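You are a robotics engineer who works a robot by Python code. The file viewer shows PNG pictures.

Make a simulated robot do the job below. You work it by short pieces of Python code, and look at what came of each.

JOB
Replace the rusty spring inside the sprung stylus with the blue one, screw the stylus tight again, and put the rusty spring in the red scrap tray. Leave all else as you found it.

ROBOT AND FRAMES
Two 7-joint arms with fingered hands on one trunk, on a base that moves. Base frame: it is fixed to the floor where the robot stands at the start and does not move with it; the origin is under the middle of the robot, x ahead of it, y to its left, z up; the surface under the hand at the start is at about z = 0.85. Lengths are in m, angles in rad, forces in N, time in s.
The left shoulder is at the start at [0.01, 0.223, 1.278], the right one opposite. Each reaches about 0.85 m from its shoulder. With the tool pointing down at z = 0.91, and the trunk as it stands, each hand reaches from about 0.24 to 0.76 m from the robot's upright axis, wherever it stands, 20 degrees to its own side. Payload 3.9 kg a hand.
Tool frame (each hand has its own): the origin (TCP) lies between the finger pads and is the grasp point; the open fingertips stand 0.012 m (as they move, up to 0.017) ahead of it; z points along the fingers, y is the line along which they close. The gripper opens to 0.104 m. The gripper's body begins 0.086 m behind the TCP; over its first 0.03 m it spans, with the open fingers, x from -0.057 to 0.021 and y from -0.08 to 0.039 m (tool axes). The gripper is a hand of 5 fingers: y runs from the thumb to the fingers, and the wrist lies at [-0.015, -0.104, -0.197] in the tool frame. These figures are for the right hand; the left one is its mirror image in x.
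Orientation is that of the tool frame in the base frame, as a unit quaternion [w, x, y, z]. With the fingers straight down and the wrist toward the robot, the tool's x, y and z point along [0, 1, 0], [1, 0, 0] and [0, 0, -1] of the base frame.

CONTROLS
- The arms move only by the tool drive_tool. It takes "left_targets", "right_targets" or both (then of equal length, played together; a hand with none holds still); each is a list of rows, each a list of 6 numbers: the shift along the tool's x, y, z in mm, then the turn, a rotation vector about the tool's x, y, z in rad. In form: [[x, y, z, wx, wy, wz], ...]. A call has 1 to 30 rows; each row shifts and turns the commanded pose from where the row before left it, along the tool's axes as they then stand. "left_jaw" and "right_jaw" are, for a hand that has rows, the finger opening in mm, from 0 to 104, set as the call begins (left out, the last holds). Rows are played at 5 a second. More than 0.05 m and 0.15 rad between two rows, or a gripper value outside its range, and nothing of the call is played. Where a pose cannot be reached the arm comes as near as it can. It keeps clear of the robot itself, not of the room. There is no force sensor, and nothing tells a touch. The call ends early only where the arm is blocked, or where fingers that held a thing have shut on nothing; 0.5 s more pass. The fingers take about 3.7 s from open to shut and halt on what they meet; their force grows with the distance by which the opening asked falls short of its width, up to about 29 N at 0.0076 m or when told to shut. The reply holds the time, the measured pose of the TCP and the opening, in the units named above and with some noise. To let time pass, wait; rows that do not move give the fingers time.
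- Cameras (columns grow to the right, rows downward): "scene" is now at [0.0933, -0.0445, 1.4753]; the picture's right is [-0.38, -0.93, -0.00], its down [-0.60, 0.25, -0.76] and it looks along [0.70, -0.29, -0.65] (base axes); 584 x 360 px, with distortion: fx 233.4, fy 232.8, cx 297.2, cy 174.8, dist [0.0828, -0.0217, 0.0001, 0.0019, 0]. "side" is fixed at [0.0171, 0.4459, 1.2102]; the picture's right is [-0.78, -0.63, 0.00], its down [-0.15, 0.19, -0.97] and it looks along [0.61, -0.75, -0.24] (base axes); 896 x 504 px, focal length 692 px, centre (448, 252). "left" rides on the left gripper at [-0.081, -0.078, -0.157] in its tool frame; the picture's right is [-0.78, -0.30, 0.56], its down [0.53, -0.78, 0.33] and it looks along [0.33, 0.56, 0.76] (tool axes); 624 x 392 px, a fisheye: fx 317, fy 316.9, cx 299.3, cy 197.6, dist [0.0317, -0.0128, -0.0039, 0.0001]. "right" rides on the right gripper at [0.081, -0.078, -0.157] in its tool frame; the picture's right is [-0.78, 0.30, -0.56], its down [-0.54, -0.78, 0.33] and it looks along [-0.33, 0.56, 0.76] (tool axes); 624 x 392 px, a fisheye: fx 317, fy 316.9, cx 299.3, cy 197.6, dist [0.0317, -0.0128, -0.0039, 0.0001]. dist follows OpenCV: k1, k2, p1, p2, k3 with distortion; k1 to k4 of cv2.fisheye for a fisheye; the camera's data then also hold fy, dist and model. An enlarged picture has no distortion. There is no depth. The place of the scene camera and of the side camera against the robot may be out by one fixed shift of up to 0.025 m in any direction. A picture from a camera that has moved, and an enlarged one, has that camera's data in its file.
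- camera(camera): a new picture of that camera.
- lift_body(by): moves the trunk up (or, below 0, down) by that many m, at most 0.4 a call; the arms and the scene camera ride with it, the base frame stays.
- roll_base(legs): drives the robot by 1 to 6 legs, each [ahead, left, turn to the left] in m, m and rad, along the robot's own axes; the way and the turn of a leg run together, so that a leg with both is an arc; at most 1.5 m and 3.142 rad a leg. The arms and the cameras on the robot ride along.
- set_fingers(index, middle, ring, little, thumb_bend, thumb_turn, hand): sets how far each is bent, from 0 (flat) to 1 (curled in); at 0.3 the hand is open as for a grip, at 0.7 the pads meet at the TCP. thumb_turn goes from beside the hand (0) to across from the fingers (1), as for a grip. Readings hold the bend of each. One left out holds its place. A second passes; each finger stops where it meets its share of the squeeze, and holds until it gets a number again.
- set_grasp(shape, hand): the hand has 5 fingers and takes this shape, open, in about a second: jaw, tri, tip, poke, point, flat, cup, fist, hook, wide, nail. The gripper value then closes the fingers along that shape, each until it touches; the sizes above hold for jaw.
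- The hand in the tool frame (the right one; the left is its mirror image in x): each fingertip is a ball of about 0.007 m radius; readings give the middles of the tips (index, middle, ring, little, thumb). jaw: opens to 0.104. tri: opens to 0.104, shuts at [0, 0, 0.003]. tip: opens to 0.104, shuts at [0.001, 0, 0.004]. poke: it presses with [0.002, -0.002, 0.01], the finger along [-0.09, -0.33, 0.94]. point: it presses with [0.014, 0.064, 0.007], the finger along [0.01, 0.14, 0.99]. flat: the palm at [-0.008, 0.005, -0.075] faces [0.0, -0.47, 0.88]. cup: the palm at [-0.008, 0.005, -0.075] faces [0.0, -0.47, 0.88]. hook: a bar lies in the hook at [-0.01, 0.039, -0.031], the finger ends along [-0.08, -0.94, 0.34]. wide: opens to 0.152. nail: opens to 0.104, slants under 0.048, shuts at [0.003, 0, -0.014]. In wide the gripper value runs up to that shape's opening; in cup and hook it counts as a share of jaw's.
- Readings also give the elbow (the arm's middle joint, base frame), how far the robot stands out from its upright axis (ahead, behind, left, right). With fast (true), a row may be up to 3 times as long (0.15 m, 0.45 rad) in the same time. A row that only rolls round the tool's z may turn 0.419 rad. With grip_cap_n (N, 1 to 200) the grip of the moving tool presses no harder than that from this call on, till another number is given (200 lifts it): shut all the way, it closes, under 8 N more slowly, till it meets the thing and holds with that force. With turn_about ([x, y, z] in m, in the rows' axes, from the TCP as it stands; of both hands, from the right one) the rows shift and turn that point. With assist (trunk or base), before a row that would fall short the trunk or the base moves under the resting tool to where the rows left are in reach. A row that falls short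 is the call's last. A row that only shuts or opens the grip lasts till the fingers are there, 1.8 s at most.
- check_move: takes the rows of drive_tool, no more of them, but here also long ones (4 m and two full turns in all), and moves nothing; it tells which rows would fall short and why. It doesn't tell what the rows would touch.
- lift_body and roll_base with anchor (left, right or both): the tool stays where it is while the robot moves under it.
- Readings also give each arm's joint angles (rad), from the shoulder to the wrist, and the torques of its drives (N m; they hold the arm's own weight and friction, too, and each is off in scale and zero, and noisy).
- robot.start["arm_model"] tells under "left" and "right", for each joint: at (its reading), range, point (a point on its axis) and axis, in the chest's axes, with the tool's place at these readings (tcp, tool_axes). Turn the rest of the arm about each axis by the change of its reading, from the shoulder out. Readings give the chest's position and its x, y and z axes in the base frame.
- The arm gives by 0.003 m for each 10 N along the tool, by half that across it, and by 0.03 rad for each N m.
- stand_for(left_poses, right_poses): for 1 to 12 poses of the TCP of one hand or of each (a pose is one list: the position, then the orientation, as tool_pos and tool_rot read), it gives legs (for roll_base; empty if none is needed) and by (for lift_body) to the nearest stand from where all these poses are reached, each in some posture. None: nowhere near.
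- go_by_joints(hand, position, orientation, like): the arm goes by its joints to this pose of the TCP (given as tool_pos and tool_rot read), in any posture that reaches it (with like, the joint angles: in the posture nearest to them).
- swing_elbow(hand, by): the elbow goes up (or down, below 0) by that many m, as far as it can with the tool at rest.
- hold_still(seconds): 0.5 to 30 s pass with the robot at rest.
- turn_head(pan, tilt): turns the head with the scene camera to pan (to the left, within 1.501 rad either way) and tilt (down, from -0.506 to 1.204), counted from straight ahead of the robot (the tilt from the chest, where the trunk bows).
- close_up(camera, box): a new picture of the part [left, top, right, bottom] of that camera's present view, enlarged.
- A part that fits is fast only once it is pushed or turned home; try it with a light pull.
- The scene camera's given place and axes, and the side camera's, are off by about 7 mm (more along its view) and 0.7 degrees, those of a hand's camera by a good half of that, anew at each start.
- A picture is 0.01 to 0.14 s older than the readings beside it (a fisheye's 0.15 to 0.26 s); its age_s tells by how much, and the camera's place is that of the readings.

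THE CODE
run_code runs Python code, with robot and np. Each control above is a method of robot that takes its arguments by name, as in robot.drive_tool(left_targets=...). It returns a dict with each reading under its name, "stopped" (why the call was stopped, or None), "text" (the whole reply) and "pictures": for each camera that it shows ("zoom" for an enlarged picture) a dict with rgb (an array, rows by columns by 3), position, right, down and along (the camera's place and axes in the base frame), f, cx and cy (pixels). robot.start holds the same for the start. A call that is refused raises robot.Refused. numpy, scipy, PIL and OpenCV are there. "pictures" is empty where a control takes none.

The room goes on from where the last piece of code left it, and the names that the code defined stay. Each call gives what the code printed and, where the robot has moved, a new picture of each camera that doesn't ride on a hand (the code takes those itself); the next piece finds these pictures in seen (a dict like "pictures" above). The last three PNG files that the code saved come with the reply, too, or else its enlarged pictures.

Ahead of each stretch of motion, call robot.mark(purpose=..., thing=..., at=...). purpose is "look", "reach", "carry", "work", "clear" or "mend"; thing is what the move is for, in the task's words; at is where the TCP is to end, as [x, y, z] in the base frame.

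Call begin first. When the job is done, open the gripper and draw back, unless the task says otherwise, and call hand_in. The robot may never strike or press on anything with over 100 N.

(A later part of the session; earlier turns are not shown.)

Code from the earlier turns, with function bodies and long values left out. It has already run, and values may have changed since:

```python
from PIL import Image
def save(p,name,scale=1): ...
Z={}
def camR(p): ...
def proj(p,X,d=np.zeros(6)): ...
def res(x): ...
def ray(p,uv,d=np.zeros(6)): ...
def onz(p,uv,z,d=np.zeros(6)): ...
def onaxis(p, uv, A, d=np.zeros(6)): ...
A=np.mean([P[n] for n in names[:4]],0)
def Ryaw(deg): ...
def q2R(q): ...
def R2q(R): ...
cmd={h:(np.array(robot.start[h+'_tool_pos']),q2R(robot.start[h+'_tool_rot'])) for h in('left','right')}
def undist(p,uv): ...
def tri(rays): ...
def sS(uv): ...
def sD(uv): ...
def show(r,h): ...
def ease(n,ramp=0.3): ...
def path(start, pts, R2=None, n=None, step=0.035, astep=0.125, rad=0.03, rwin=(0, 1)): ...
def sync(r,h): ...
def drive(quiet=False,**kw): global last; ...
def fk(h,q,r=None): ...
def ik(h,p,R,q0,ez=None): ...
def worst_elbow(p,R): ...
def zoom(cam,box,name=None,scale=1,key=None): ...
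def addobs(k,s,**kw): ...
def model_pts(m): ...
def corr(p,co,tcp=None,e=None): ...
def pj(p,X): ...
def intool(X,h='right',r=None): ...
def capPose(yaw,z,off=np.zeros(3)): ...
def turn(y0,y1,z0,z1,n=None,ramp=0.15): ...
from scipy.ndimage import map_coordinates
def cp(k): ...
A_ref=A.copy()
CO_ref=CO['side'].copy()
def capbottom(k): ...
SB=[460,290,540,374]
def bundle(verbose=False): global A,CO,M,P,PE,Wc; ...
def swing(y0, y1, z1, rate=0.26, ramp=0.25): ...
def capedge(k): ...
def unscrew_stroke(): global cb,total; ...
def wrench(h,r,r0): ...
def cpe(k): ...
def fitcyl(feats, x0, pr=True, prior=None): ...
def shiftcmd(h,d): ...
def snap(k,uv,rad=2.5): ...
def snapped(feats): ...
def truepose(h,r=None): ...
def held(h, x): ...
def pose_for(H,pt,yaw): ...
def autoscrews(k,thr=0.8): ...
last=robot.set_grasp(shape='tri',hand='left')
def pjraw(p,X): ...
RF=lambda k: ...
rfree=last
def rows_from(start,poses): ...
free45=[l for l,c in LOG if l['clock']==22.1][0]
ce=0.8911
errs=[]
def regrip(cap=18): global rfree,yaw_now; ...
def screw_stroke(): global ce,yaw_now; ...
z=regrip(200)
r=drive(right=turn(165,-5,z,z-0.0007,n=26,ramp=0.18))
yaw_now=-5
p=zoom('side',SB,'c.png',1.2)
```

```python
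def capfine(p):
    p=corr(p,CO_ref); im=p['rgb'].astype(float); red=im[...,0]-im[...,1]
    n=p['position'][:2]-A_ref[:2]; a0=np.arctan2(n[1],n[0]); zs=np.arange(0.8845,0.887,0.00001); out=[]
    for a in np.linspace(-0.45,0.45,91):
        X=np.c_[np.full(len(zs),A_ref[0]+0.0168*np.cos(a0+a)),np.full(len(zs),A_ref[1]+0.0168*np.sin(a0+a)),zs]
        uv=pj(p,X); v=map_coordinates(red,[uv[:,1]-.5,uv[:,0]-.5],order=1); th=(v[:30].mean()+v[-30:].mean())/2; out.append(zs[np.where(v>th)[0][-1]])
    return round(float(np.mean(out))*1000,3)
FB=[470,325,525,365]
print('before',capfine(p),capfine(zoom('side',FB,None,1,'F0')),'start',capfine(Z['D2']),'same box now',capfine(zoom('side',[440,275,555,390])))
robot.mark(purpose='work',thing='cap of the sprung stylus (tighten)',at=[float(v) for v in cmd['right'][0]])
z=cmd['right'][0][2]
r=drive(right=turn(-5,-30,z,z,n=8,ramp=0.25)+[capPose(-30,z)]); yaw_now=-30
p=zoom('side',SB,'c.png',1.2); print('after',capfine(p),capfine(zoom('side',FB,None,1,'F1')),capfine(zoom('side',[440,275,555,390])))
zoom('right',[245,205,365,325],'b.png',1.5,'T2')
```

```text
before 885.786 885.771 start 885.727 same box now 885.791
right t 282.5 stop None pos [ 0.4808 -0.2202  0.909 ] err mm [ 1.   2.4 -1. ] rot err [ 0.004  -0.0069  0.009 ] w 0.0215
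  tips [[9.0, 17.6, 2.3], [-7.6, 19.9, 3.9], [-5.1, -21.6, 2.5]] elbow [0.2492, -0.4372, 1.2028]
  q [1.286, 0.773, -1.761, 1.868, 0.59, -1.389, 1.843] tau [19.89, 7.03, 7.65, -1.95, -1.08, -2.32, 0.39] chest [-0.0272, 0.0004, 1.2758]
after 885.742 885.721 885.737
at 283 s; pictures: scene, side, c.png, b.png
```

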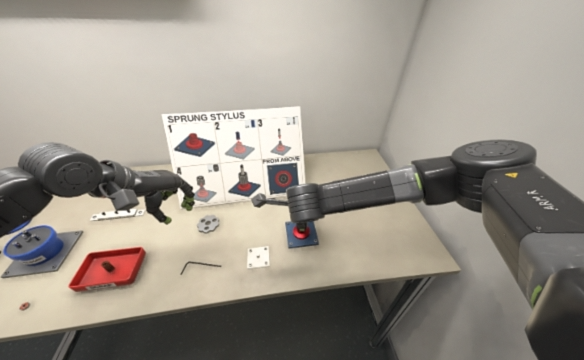

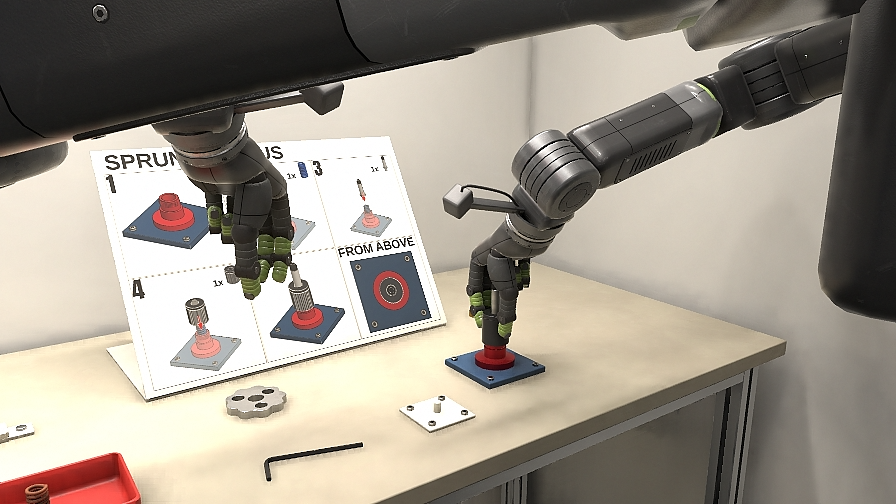

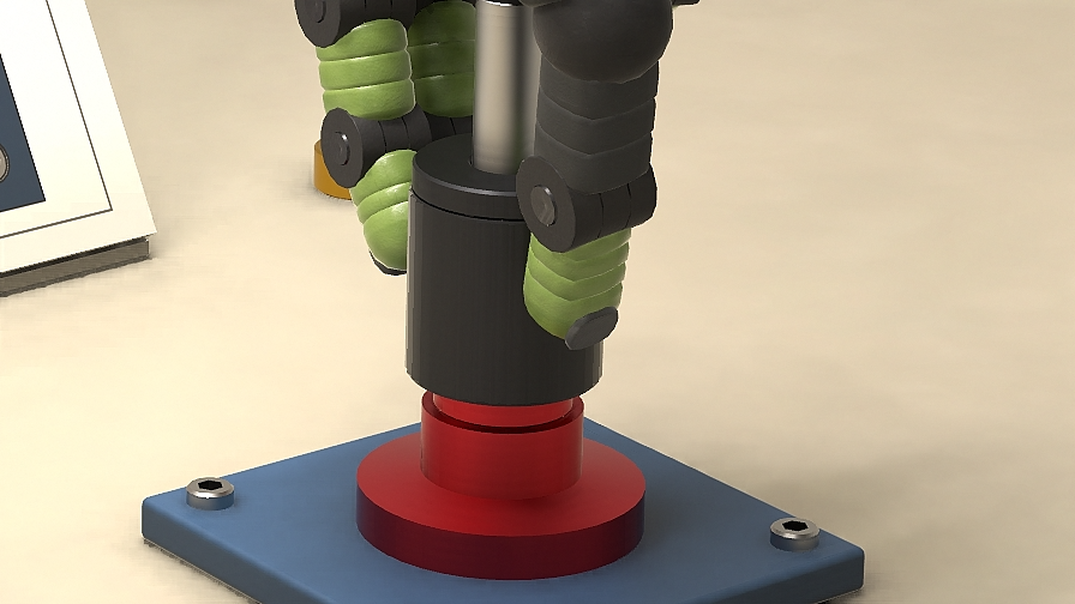

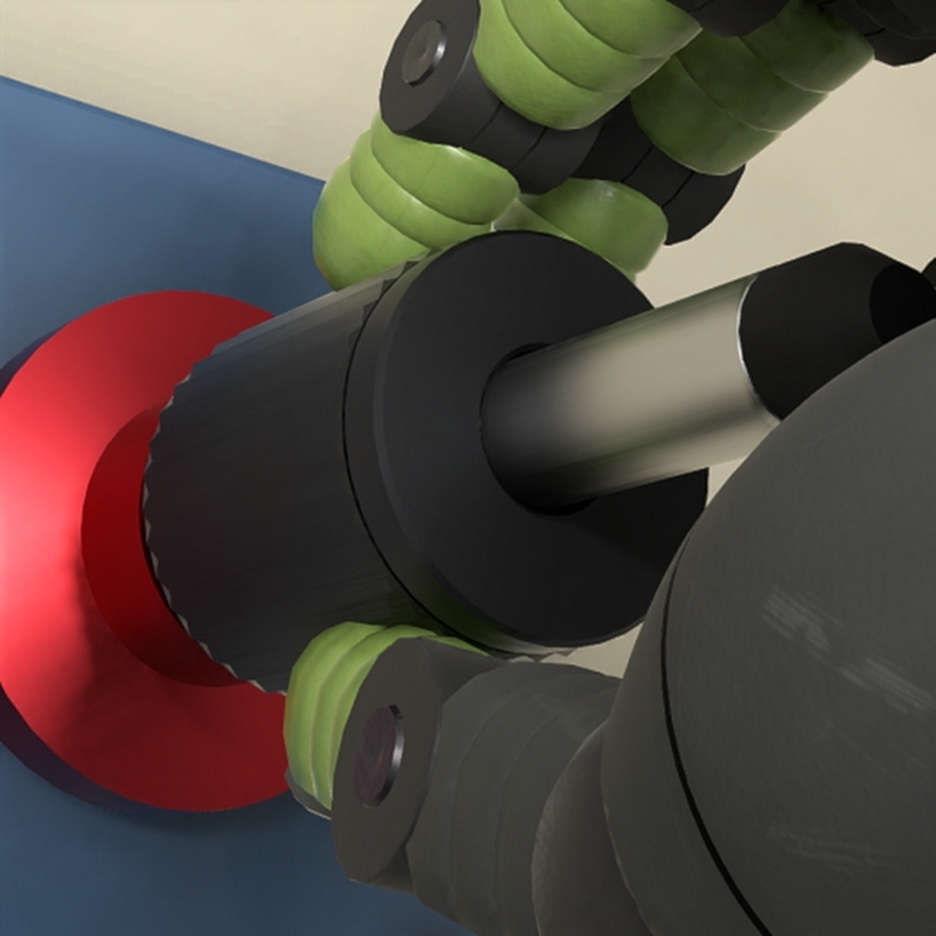

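```python
r=drive(right=turn(-30,-52,z,z,n=7,ramp=0.25)+[capPose(-52,z)]); yaw_now=-52
p=zoom('side',SB,'c.png',1.2); print('after',capfine(p),capfine(zoom('side',FB,None,1,'F2')),capfine(zoom('side',[440,275,555,390])))
zoom('right',[245,205,365,325],'b.png',1.5,'T3'); print(wrench('right',r,free45))
```

```text
right t 284.6 stop None pos [ 0.486  -0.2308  0.914 ] err mm [ 6.2 -8.2  4. ] rot err [-0.01   -0.014  -0.0204] w 0.0053
  tips [[8.8, 9.3, 3.3], [-8.8, 7.7, 2.8], [16.9, 11.6, -7.9]] elbow [0.265, -0.4112, 1.1927]
  q [1.267, 0.665, -1.693, 1.758, 0.693, -1.656, 2.126] tau [13.06, -6.51, 5.79, 3.12, 2.29, 1.07, -0.06] chest [-0.0244, -0.003, 1.276]
after 885.714 885.695 885.709
[-8.26 11.43 -6.29 -0.11  0.2  -0.21]
at 285 s; pictures: scene, side, c.png, b.png
```

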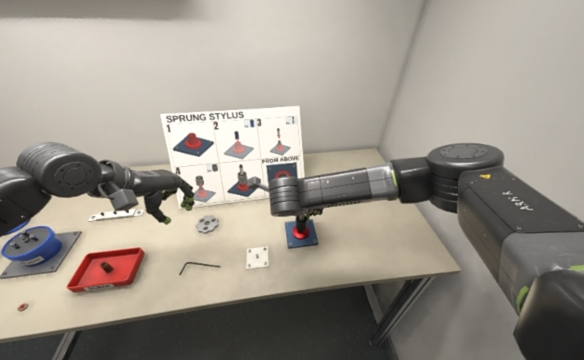

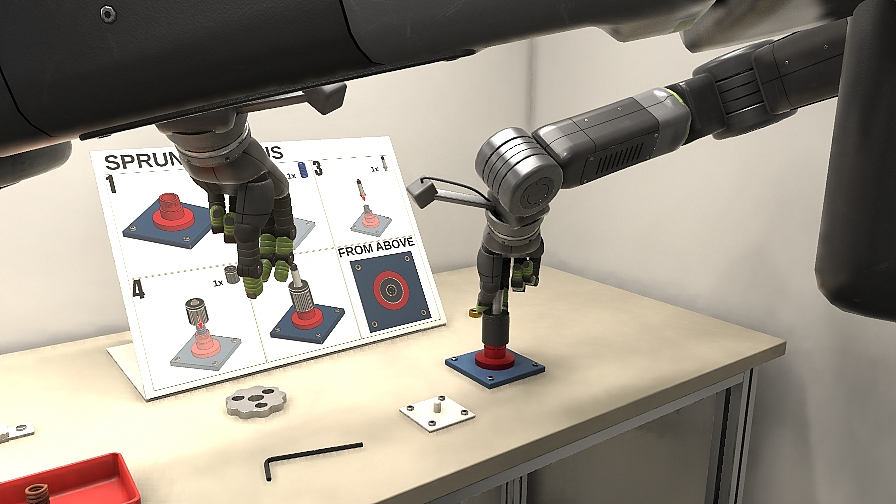

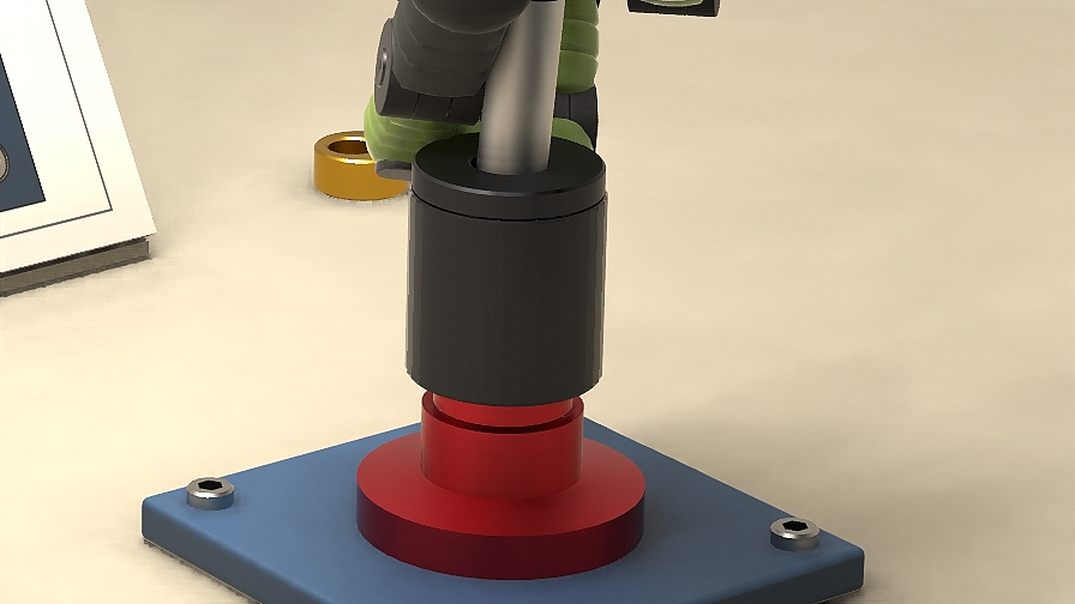

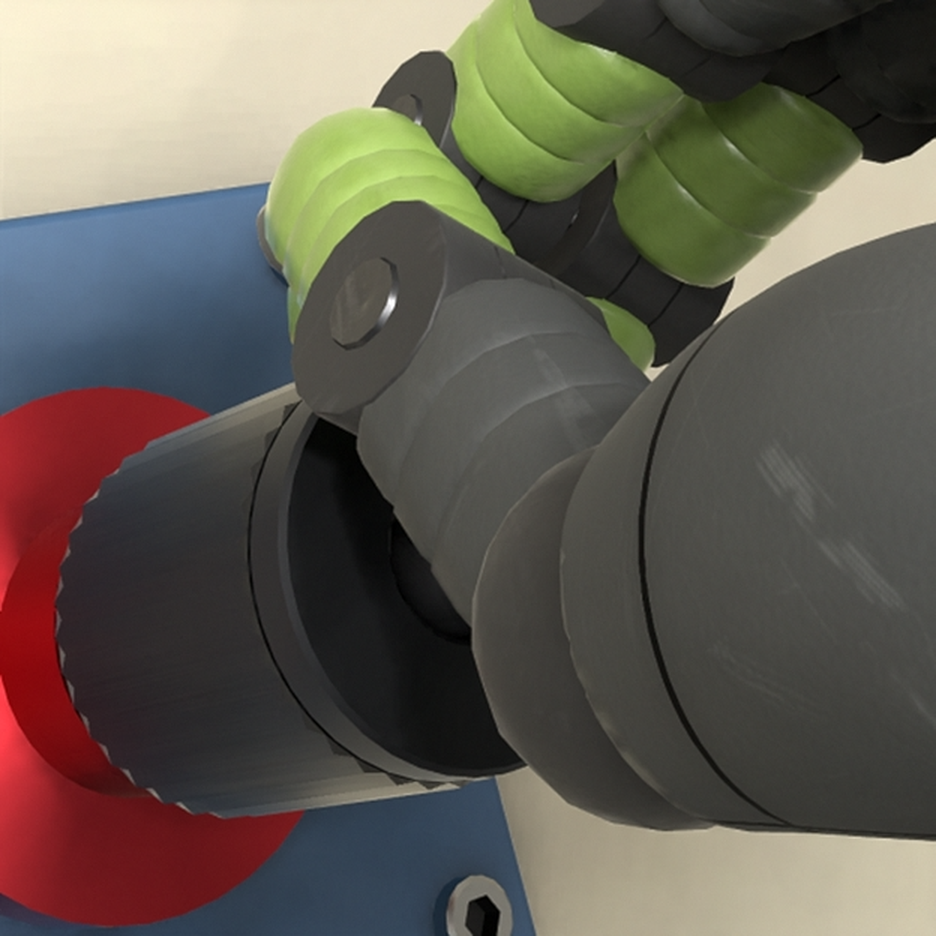

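```python
print(last['right_bend'])
robot.mark(purpose='clear',thing='cap of the sprung stylus',at=[float(v) for v in cmd['right'][0]])
r=robot.set_fingers(hand='right',index=0.45,middle=0.45,thumb_bend=0.4,thumb_turn=0.6); last=r; show(r,'right'); print(r['right_bend'])
zoom('side',[440,255,560,385],'a.png',1.5); zoom('right',[150,170,400,390],'b.png',1.5)
print(capfine(zoom('side',[440,275,555,390])))
```

```text
[0.69, 0.7, 1.0, 1.0, 0.78, 0.94]
right t 285.9 stop None pos [ 0.48   -0.2224  0.9103] err mm [0.2 0.2 0.2] rot err [-0.0013  0.0038 -0.0077] w 0.0853
  tips [[6.3, 40.1, 4.3], [-10.0, 39.1, 2.5], [57.2, -44.3, -10.2]] elbow [0.2698, -0.406, 1.187]
  q [1.262, 0.658, -1.695, 1.758, 0.705, -1.649, 2.124] tau [20.46, 2.52, 7.46, -0.63, -0.7, -0.58, 0.07] chest [-0.0279, -0.0004, 1.2758]
[0.45, 0.46, 1.0, 1.0, 0.41, 0.62]
885.724
at 286 s; pictures: scene, side, a.png, b.png
```

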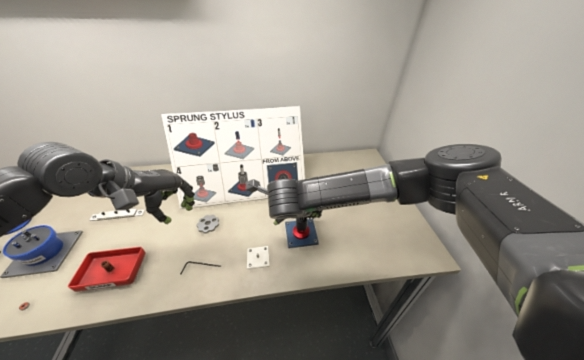

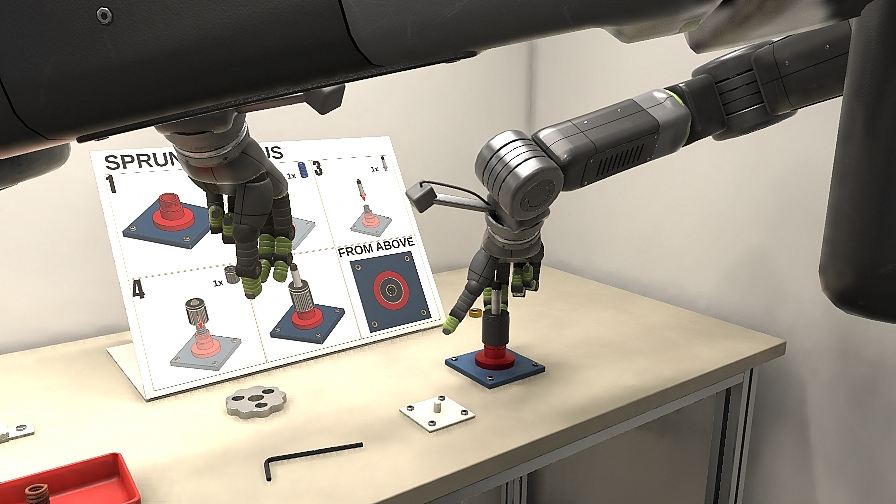

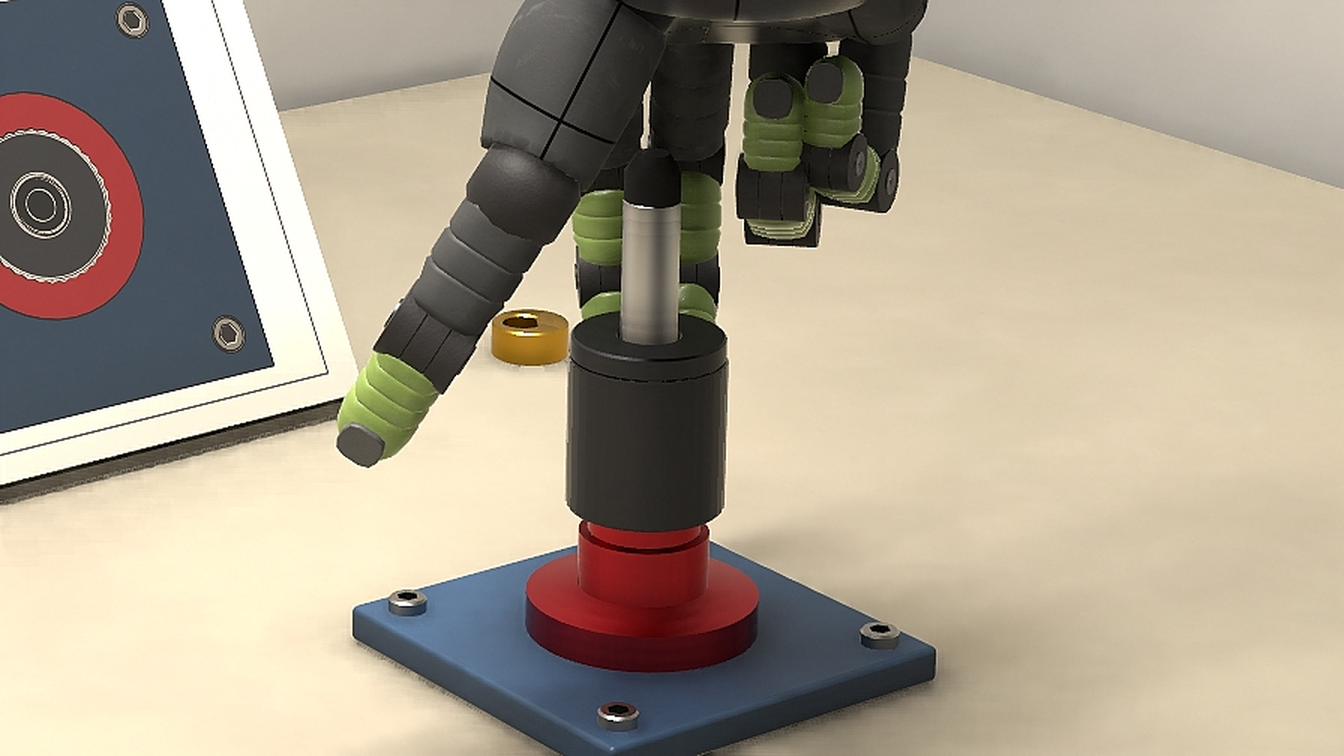

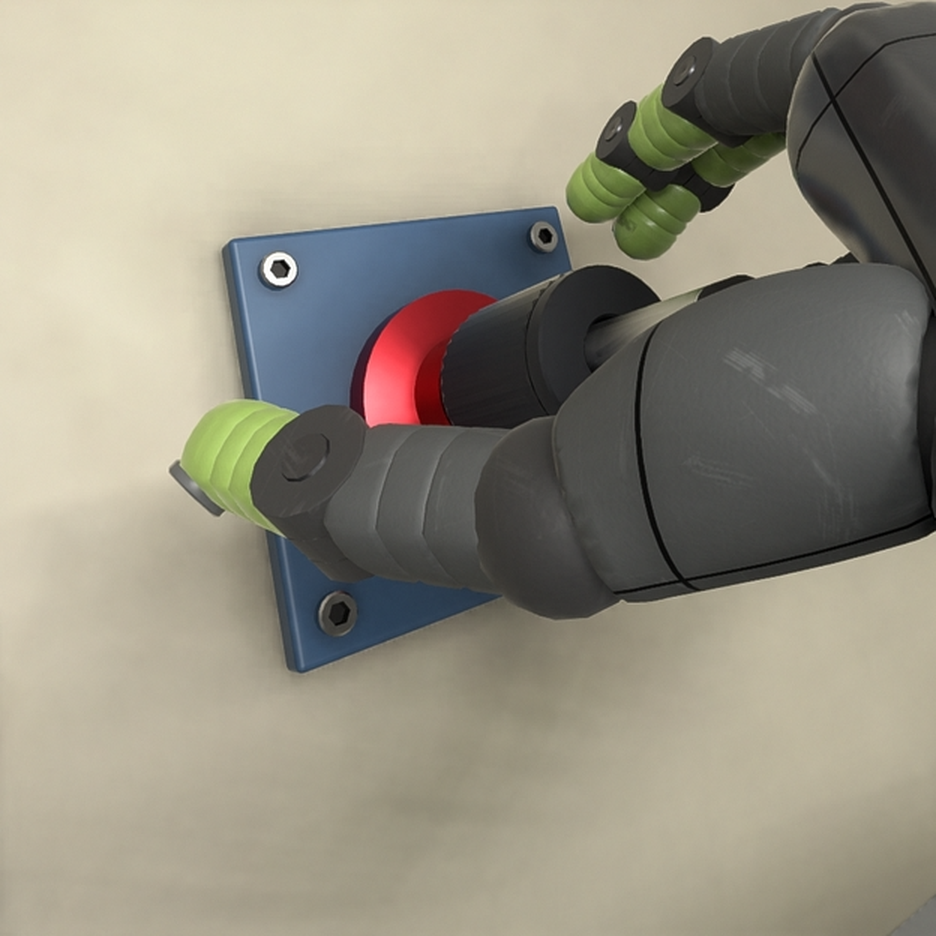

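```python
p,R=cmd['right']; pe=np.array([0.48,-0.2226,1.07])
ps=path(cmd['right'],[pe],n=8); t=robot.check_move(right_targets=rows_from(cmd['right'],ps))['text']; print(t[:60],min(worst_elbow(*q_) for q_ in ps))
assert t.startswith('every row') and min(worst_elbow(*q_) for q_ in ps)>-0.42
robot.mark(purpose='clear',thing='sprung stylus',at=[float(v) for v in pe])
r=drive(right=ps,right_jaw=100)
pz=zoom('side',[440,275,555,390],None,1,'E1'); print(capfine(pz),capfine(Z['D2']))
Image.fromarray(np.hstack([Z['D2']['rgb'][:,200:680],pz['rgb'][:,200:680]])).resize((1440,756),Image.LANCZOS).save('a.png')
zoom('scene',[55,230,165,305],'b.png',1.6)
save(robot.camera(camera='scene')['pictures']['scene'],'c.png',2)
```

```text
every row is in reach
right fingertips at the last pose, as  -0.33724640851459514
right t 288.1 stop None pos [ 0.4814 -0.2229  1.0687] err mm [ 1.4 -0.3 -1.3] rot err [-0.0013  0.0038 -0.0077] w 0.1
  tips [[8.3, 57.0, 3.5], [-8.3, 57.0, 4.4], [-0.6, -57.7, 2.1]] elbow [0.2712, -0.4221, 1.2844]
  q [1.592, 0.709, -1.632, 1.895, 1.004, -1.84, 2.039] tau [19.94, -0.34, 7.87, -1.48, -0.8, -0.58, 0.13] chest [-0.0269, 0.0006, 1.2794]
885.725 885.727
at 288 s; pictures: scene, side, a.png, b.png, c.png
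```

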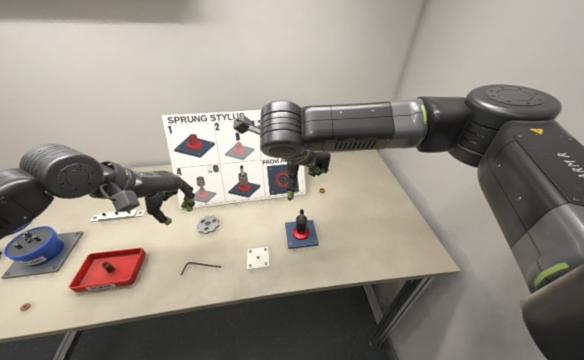

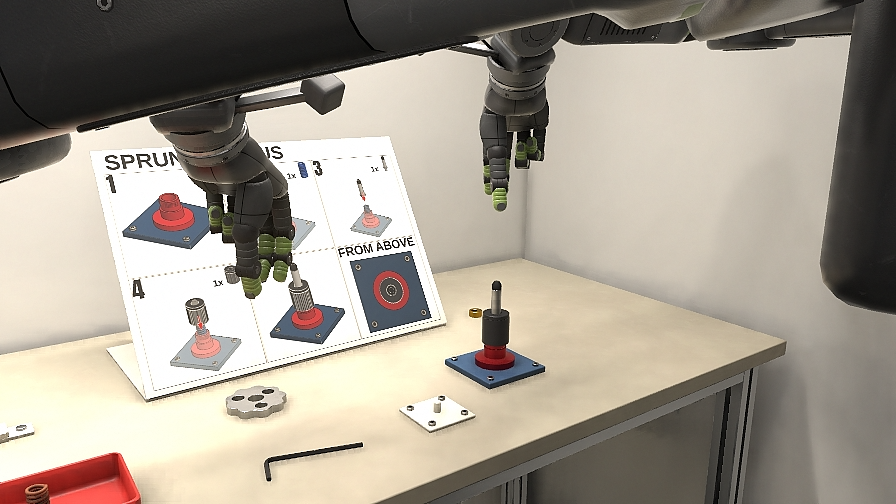

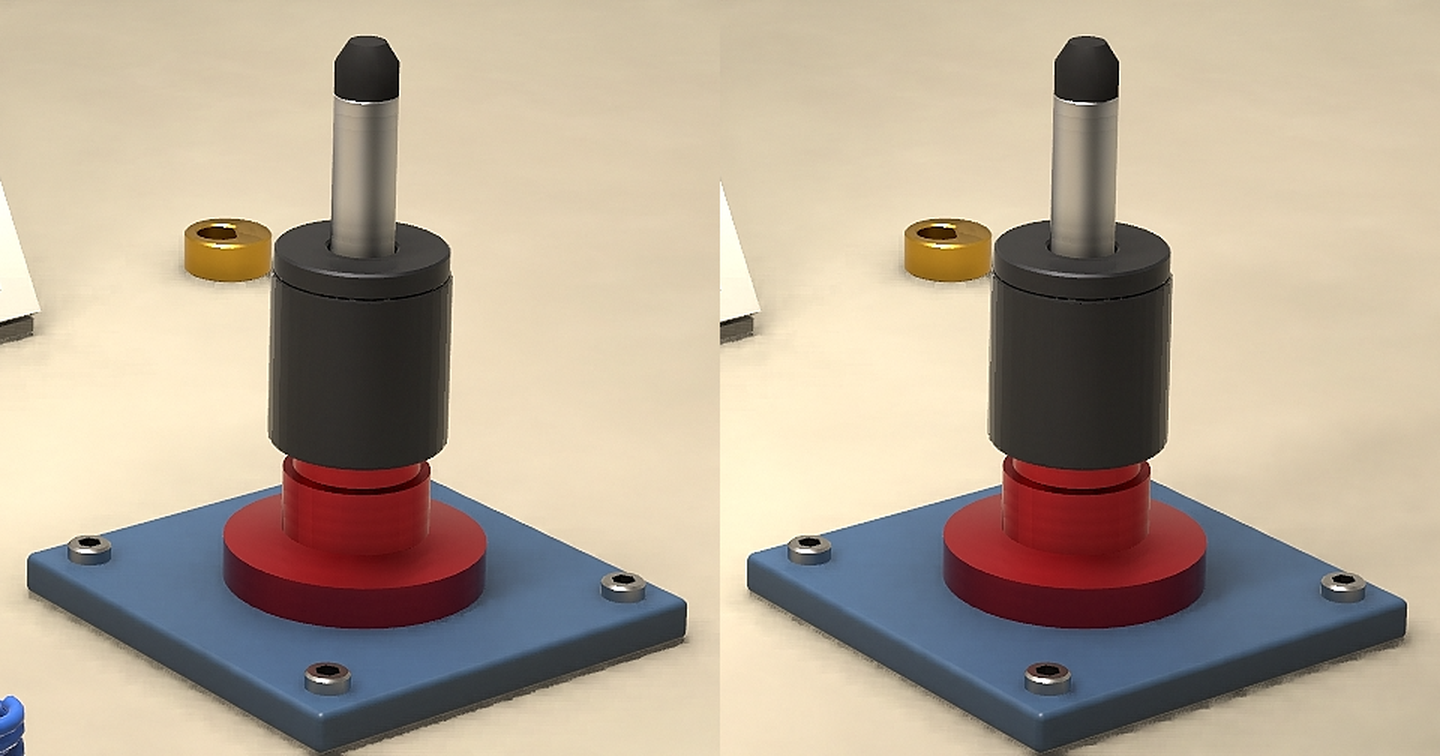

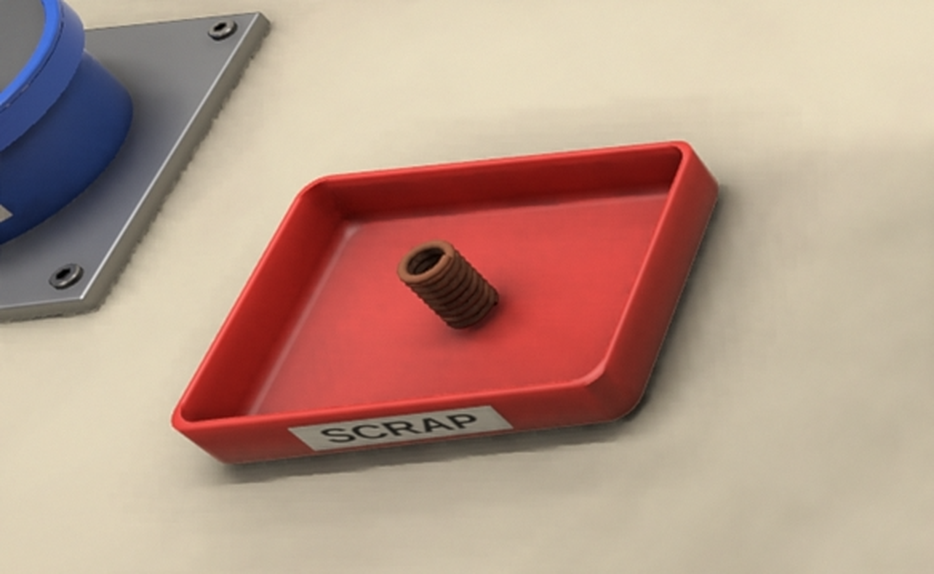

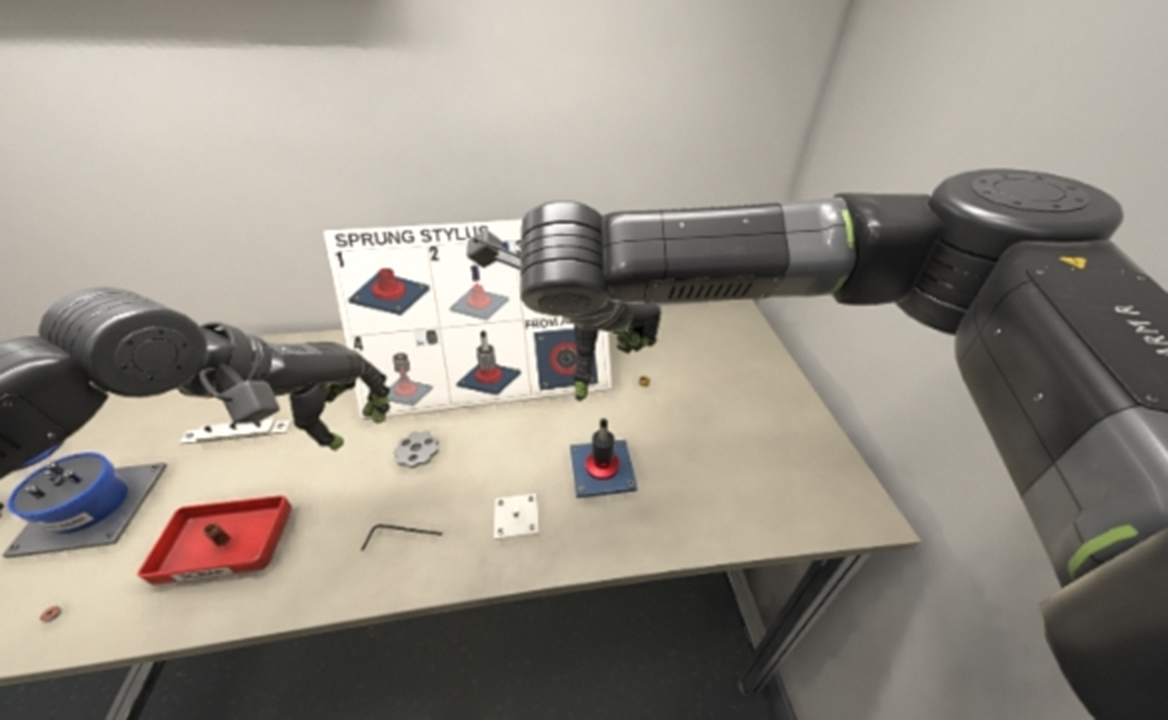

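Request:
hand_in()

```text
Handed in.
```

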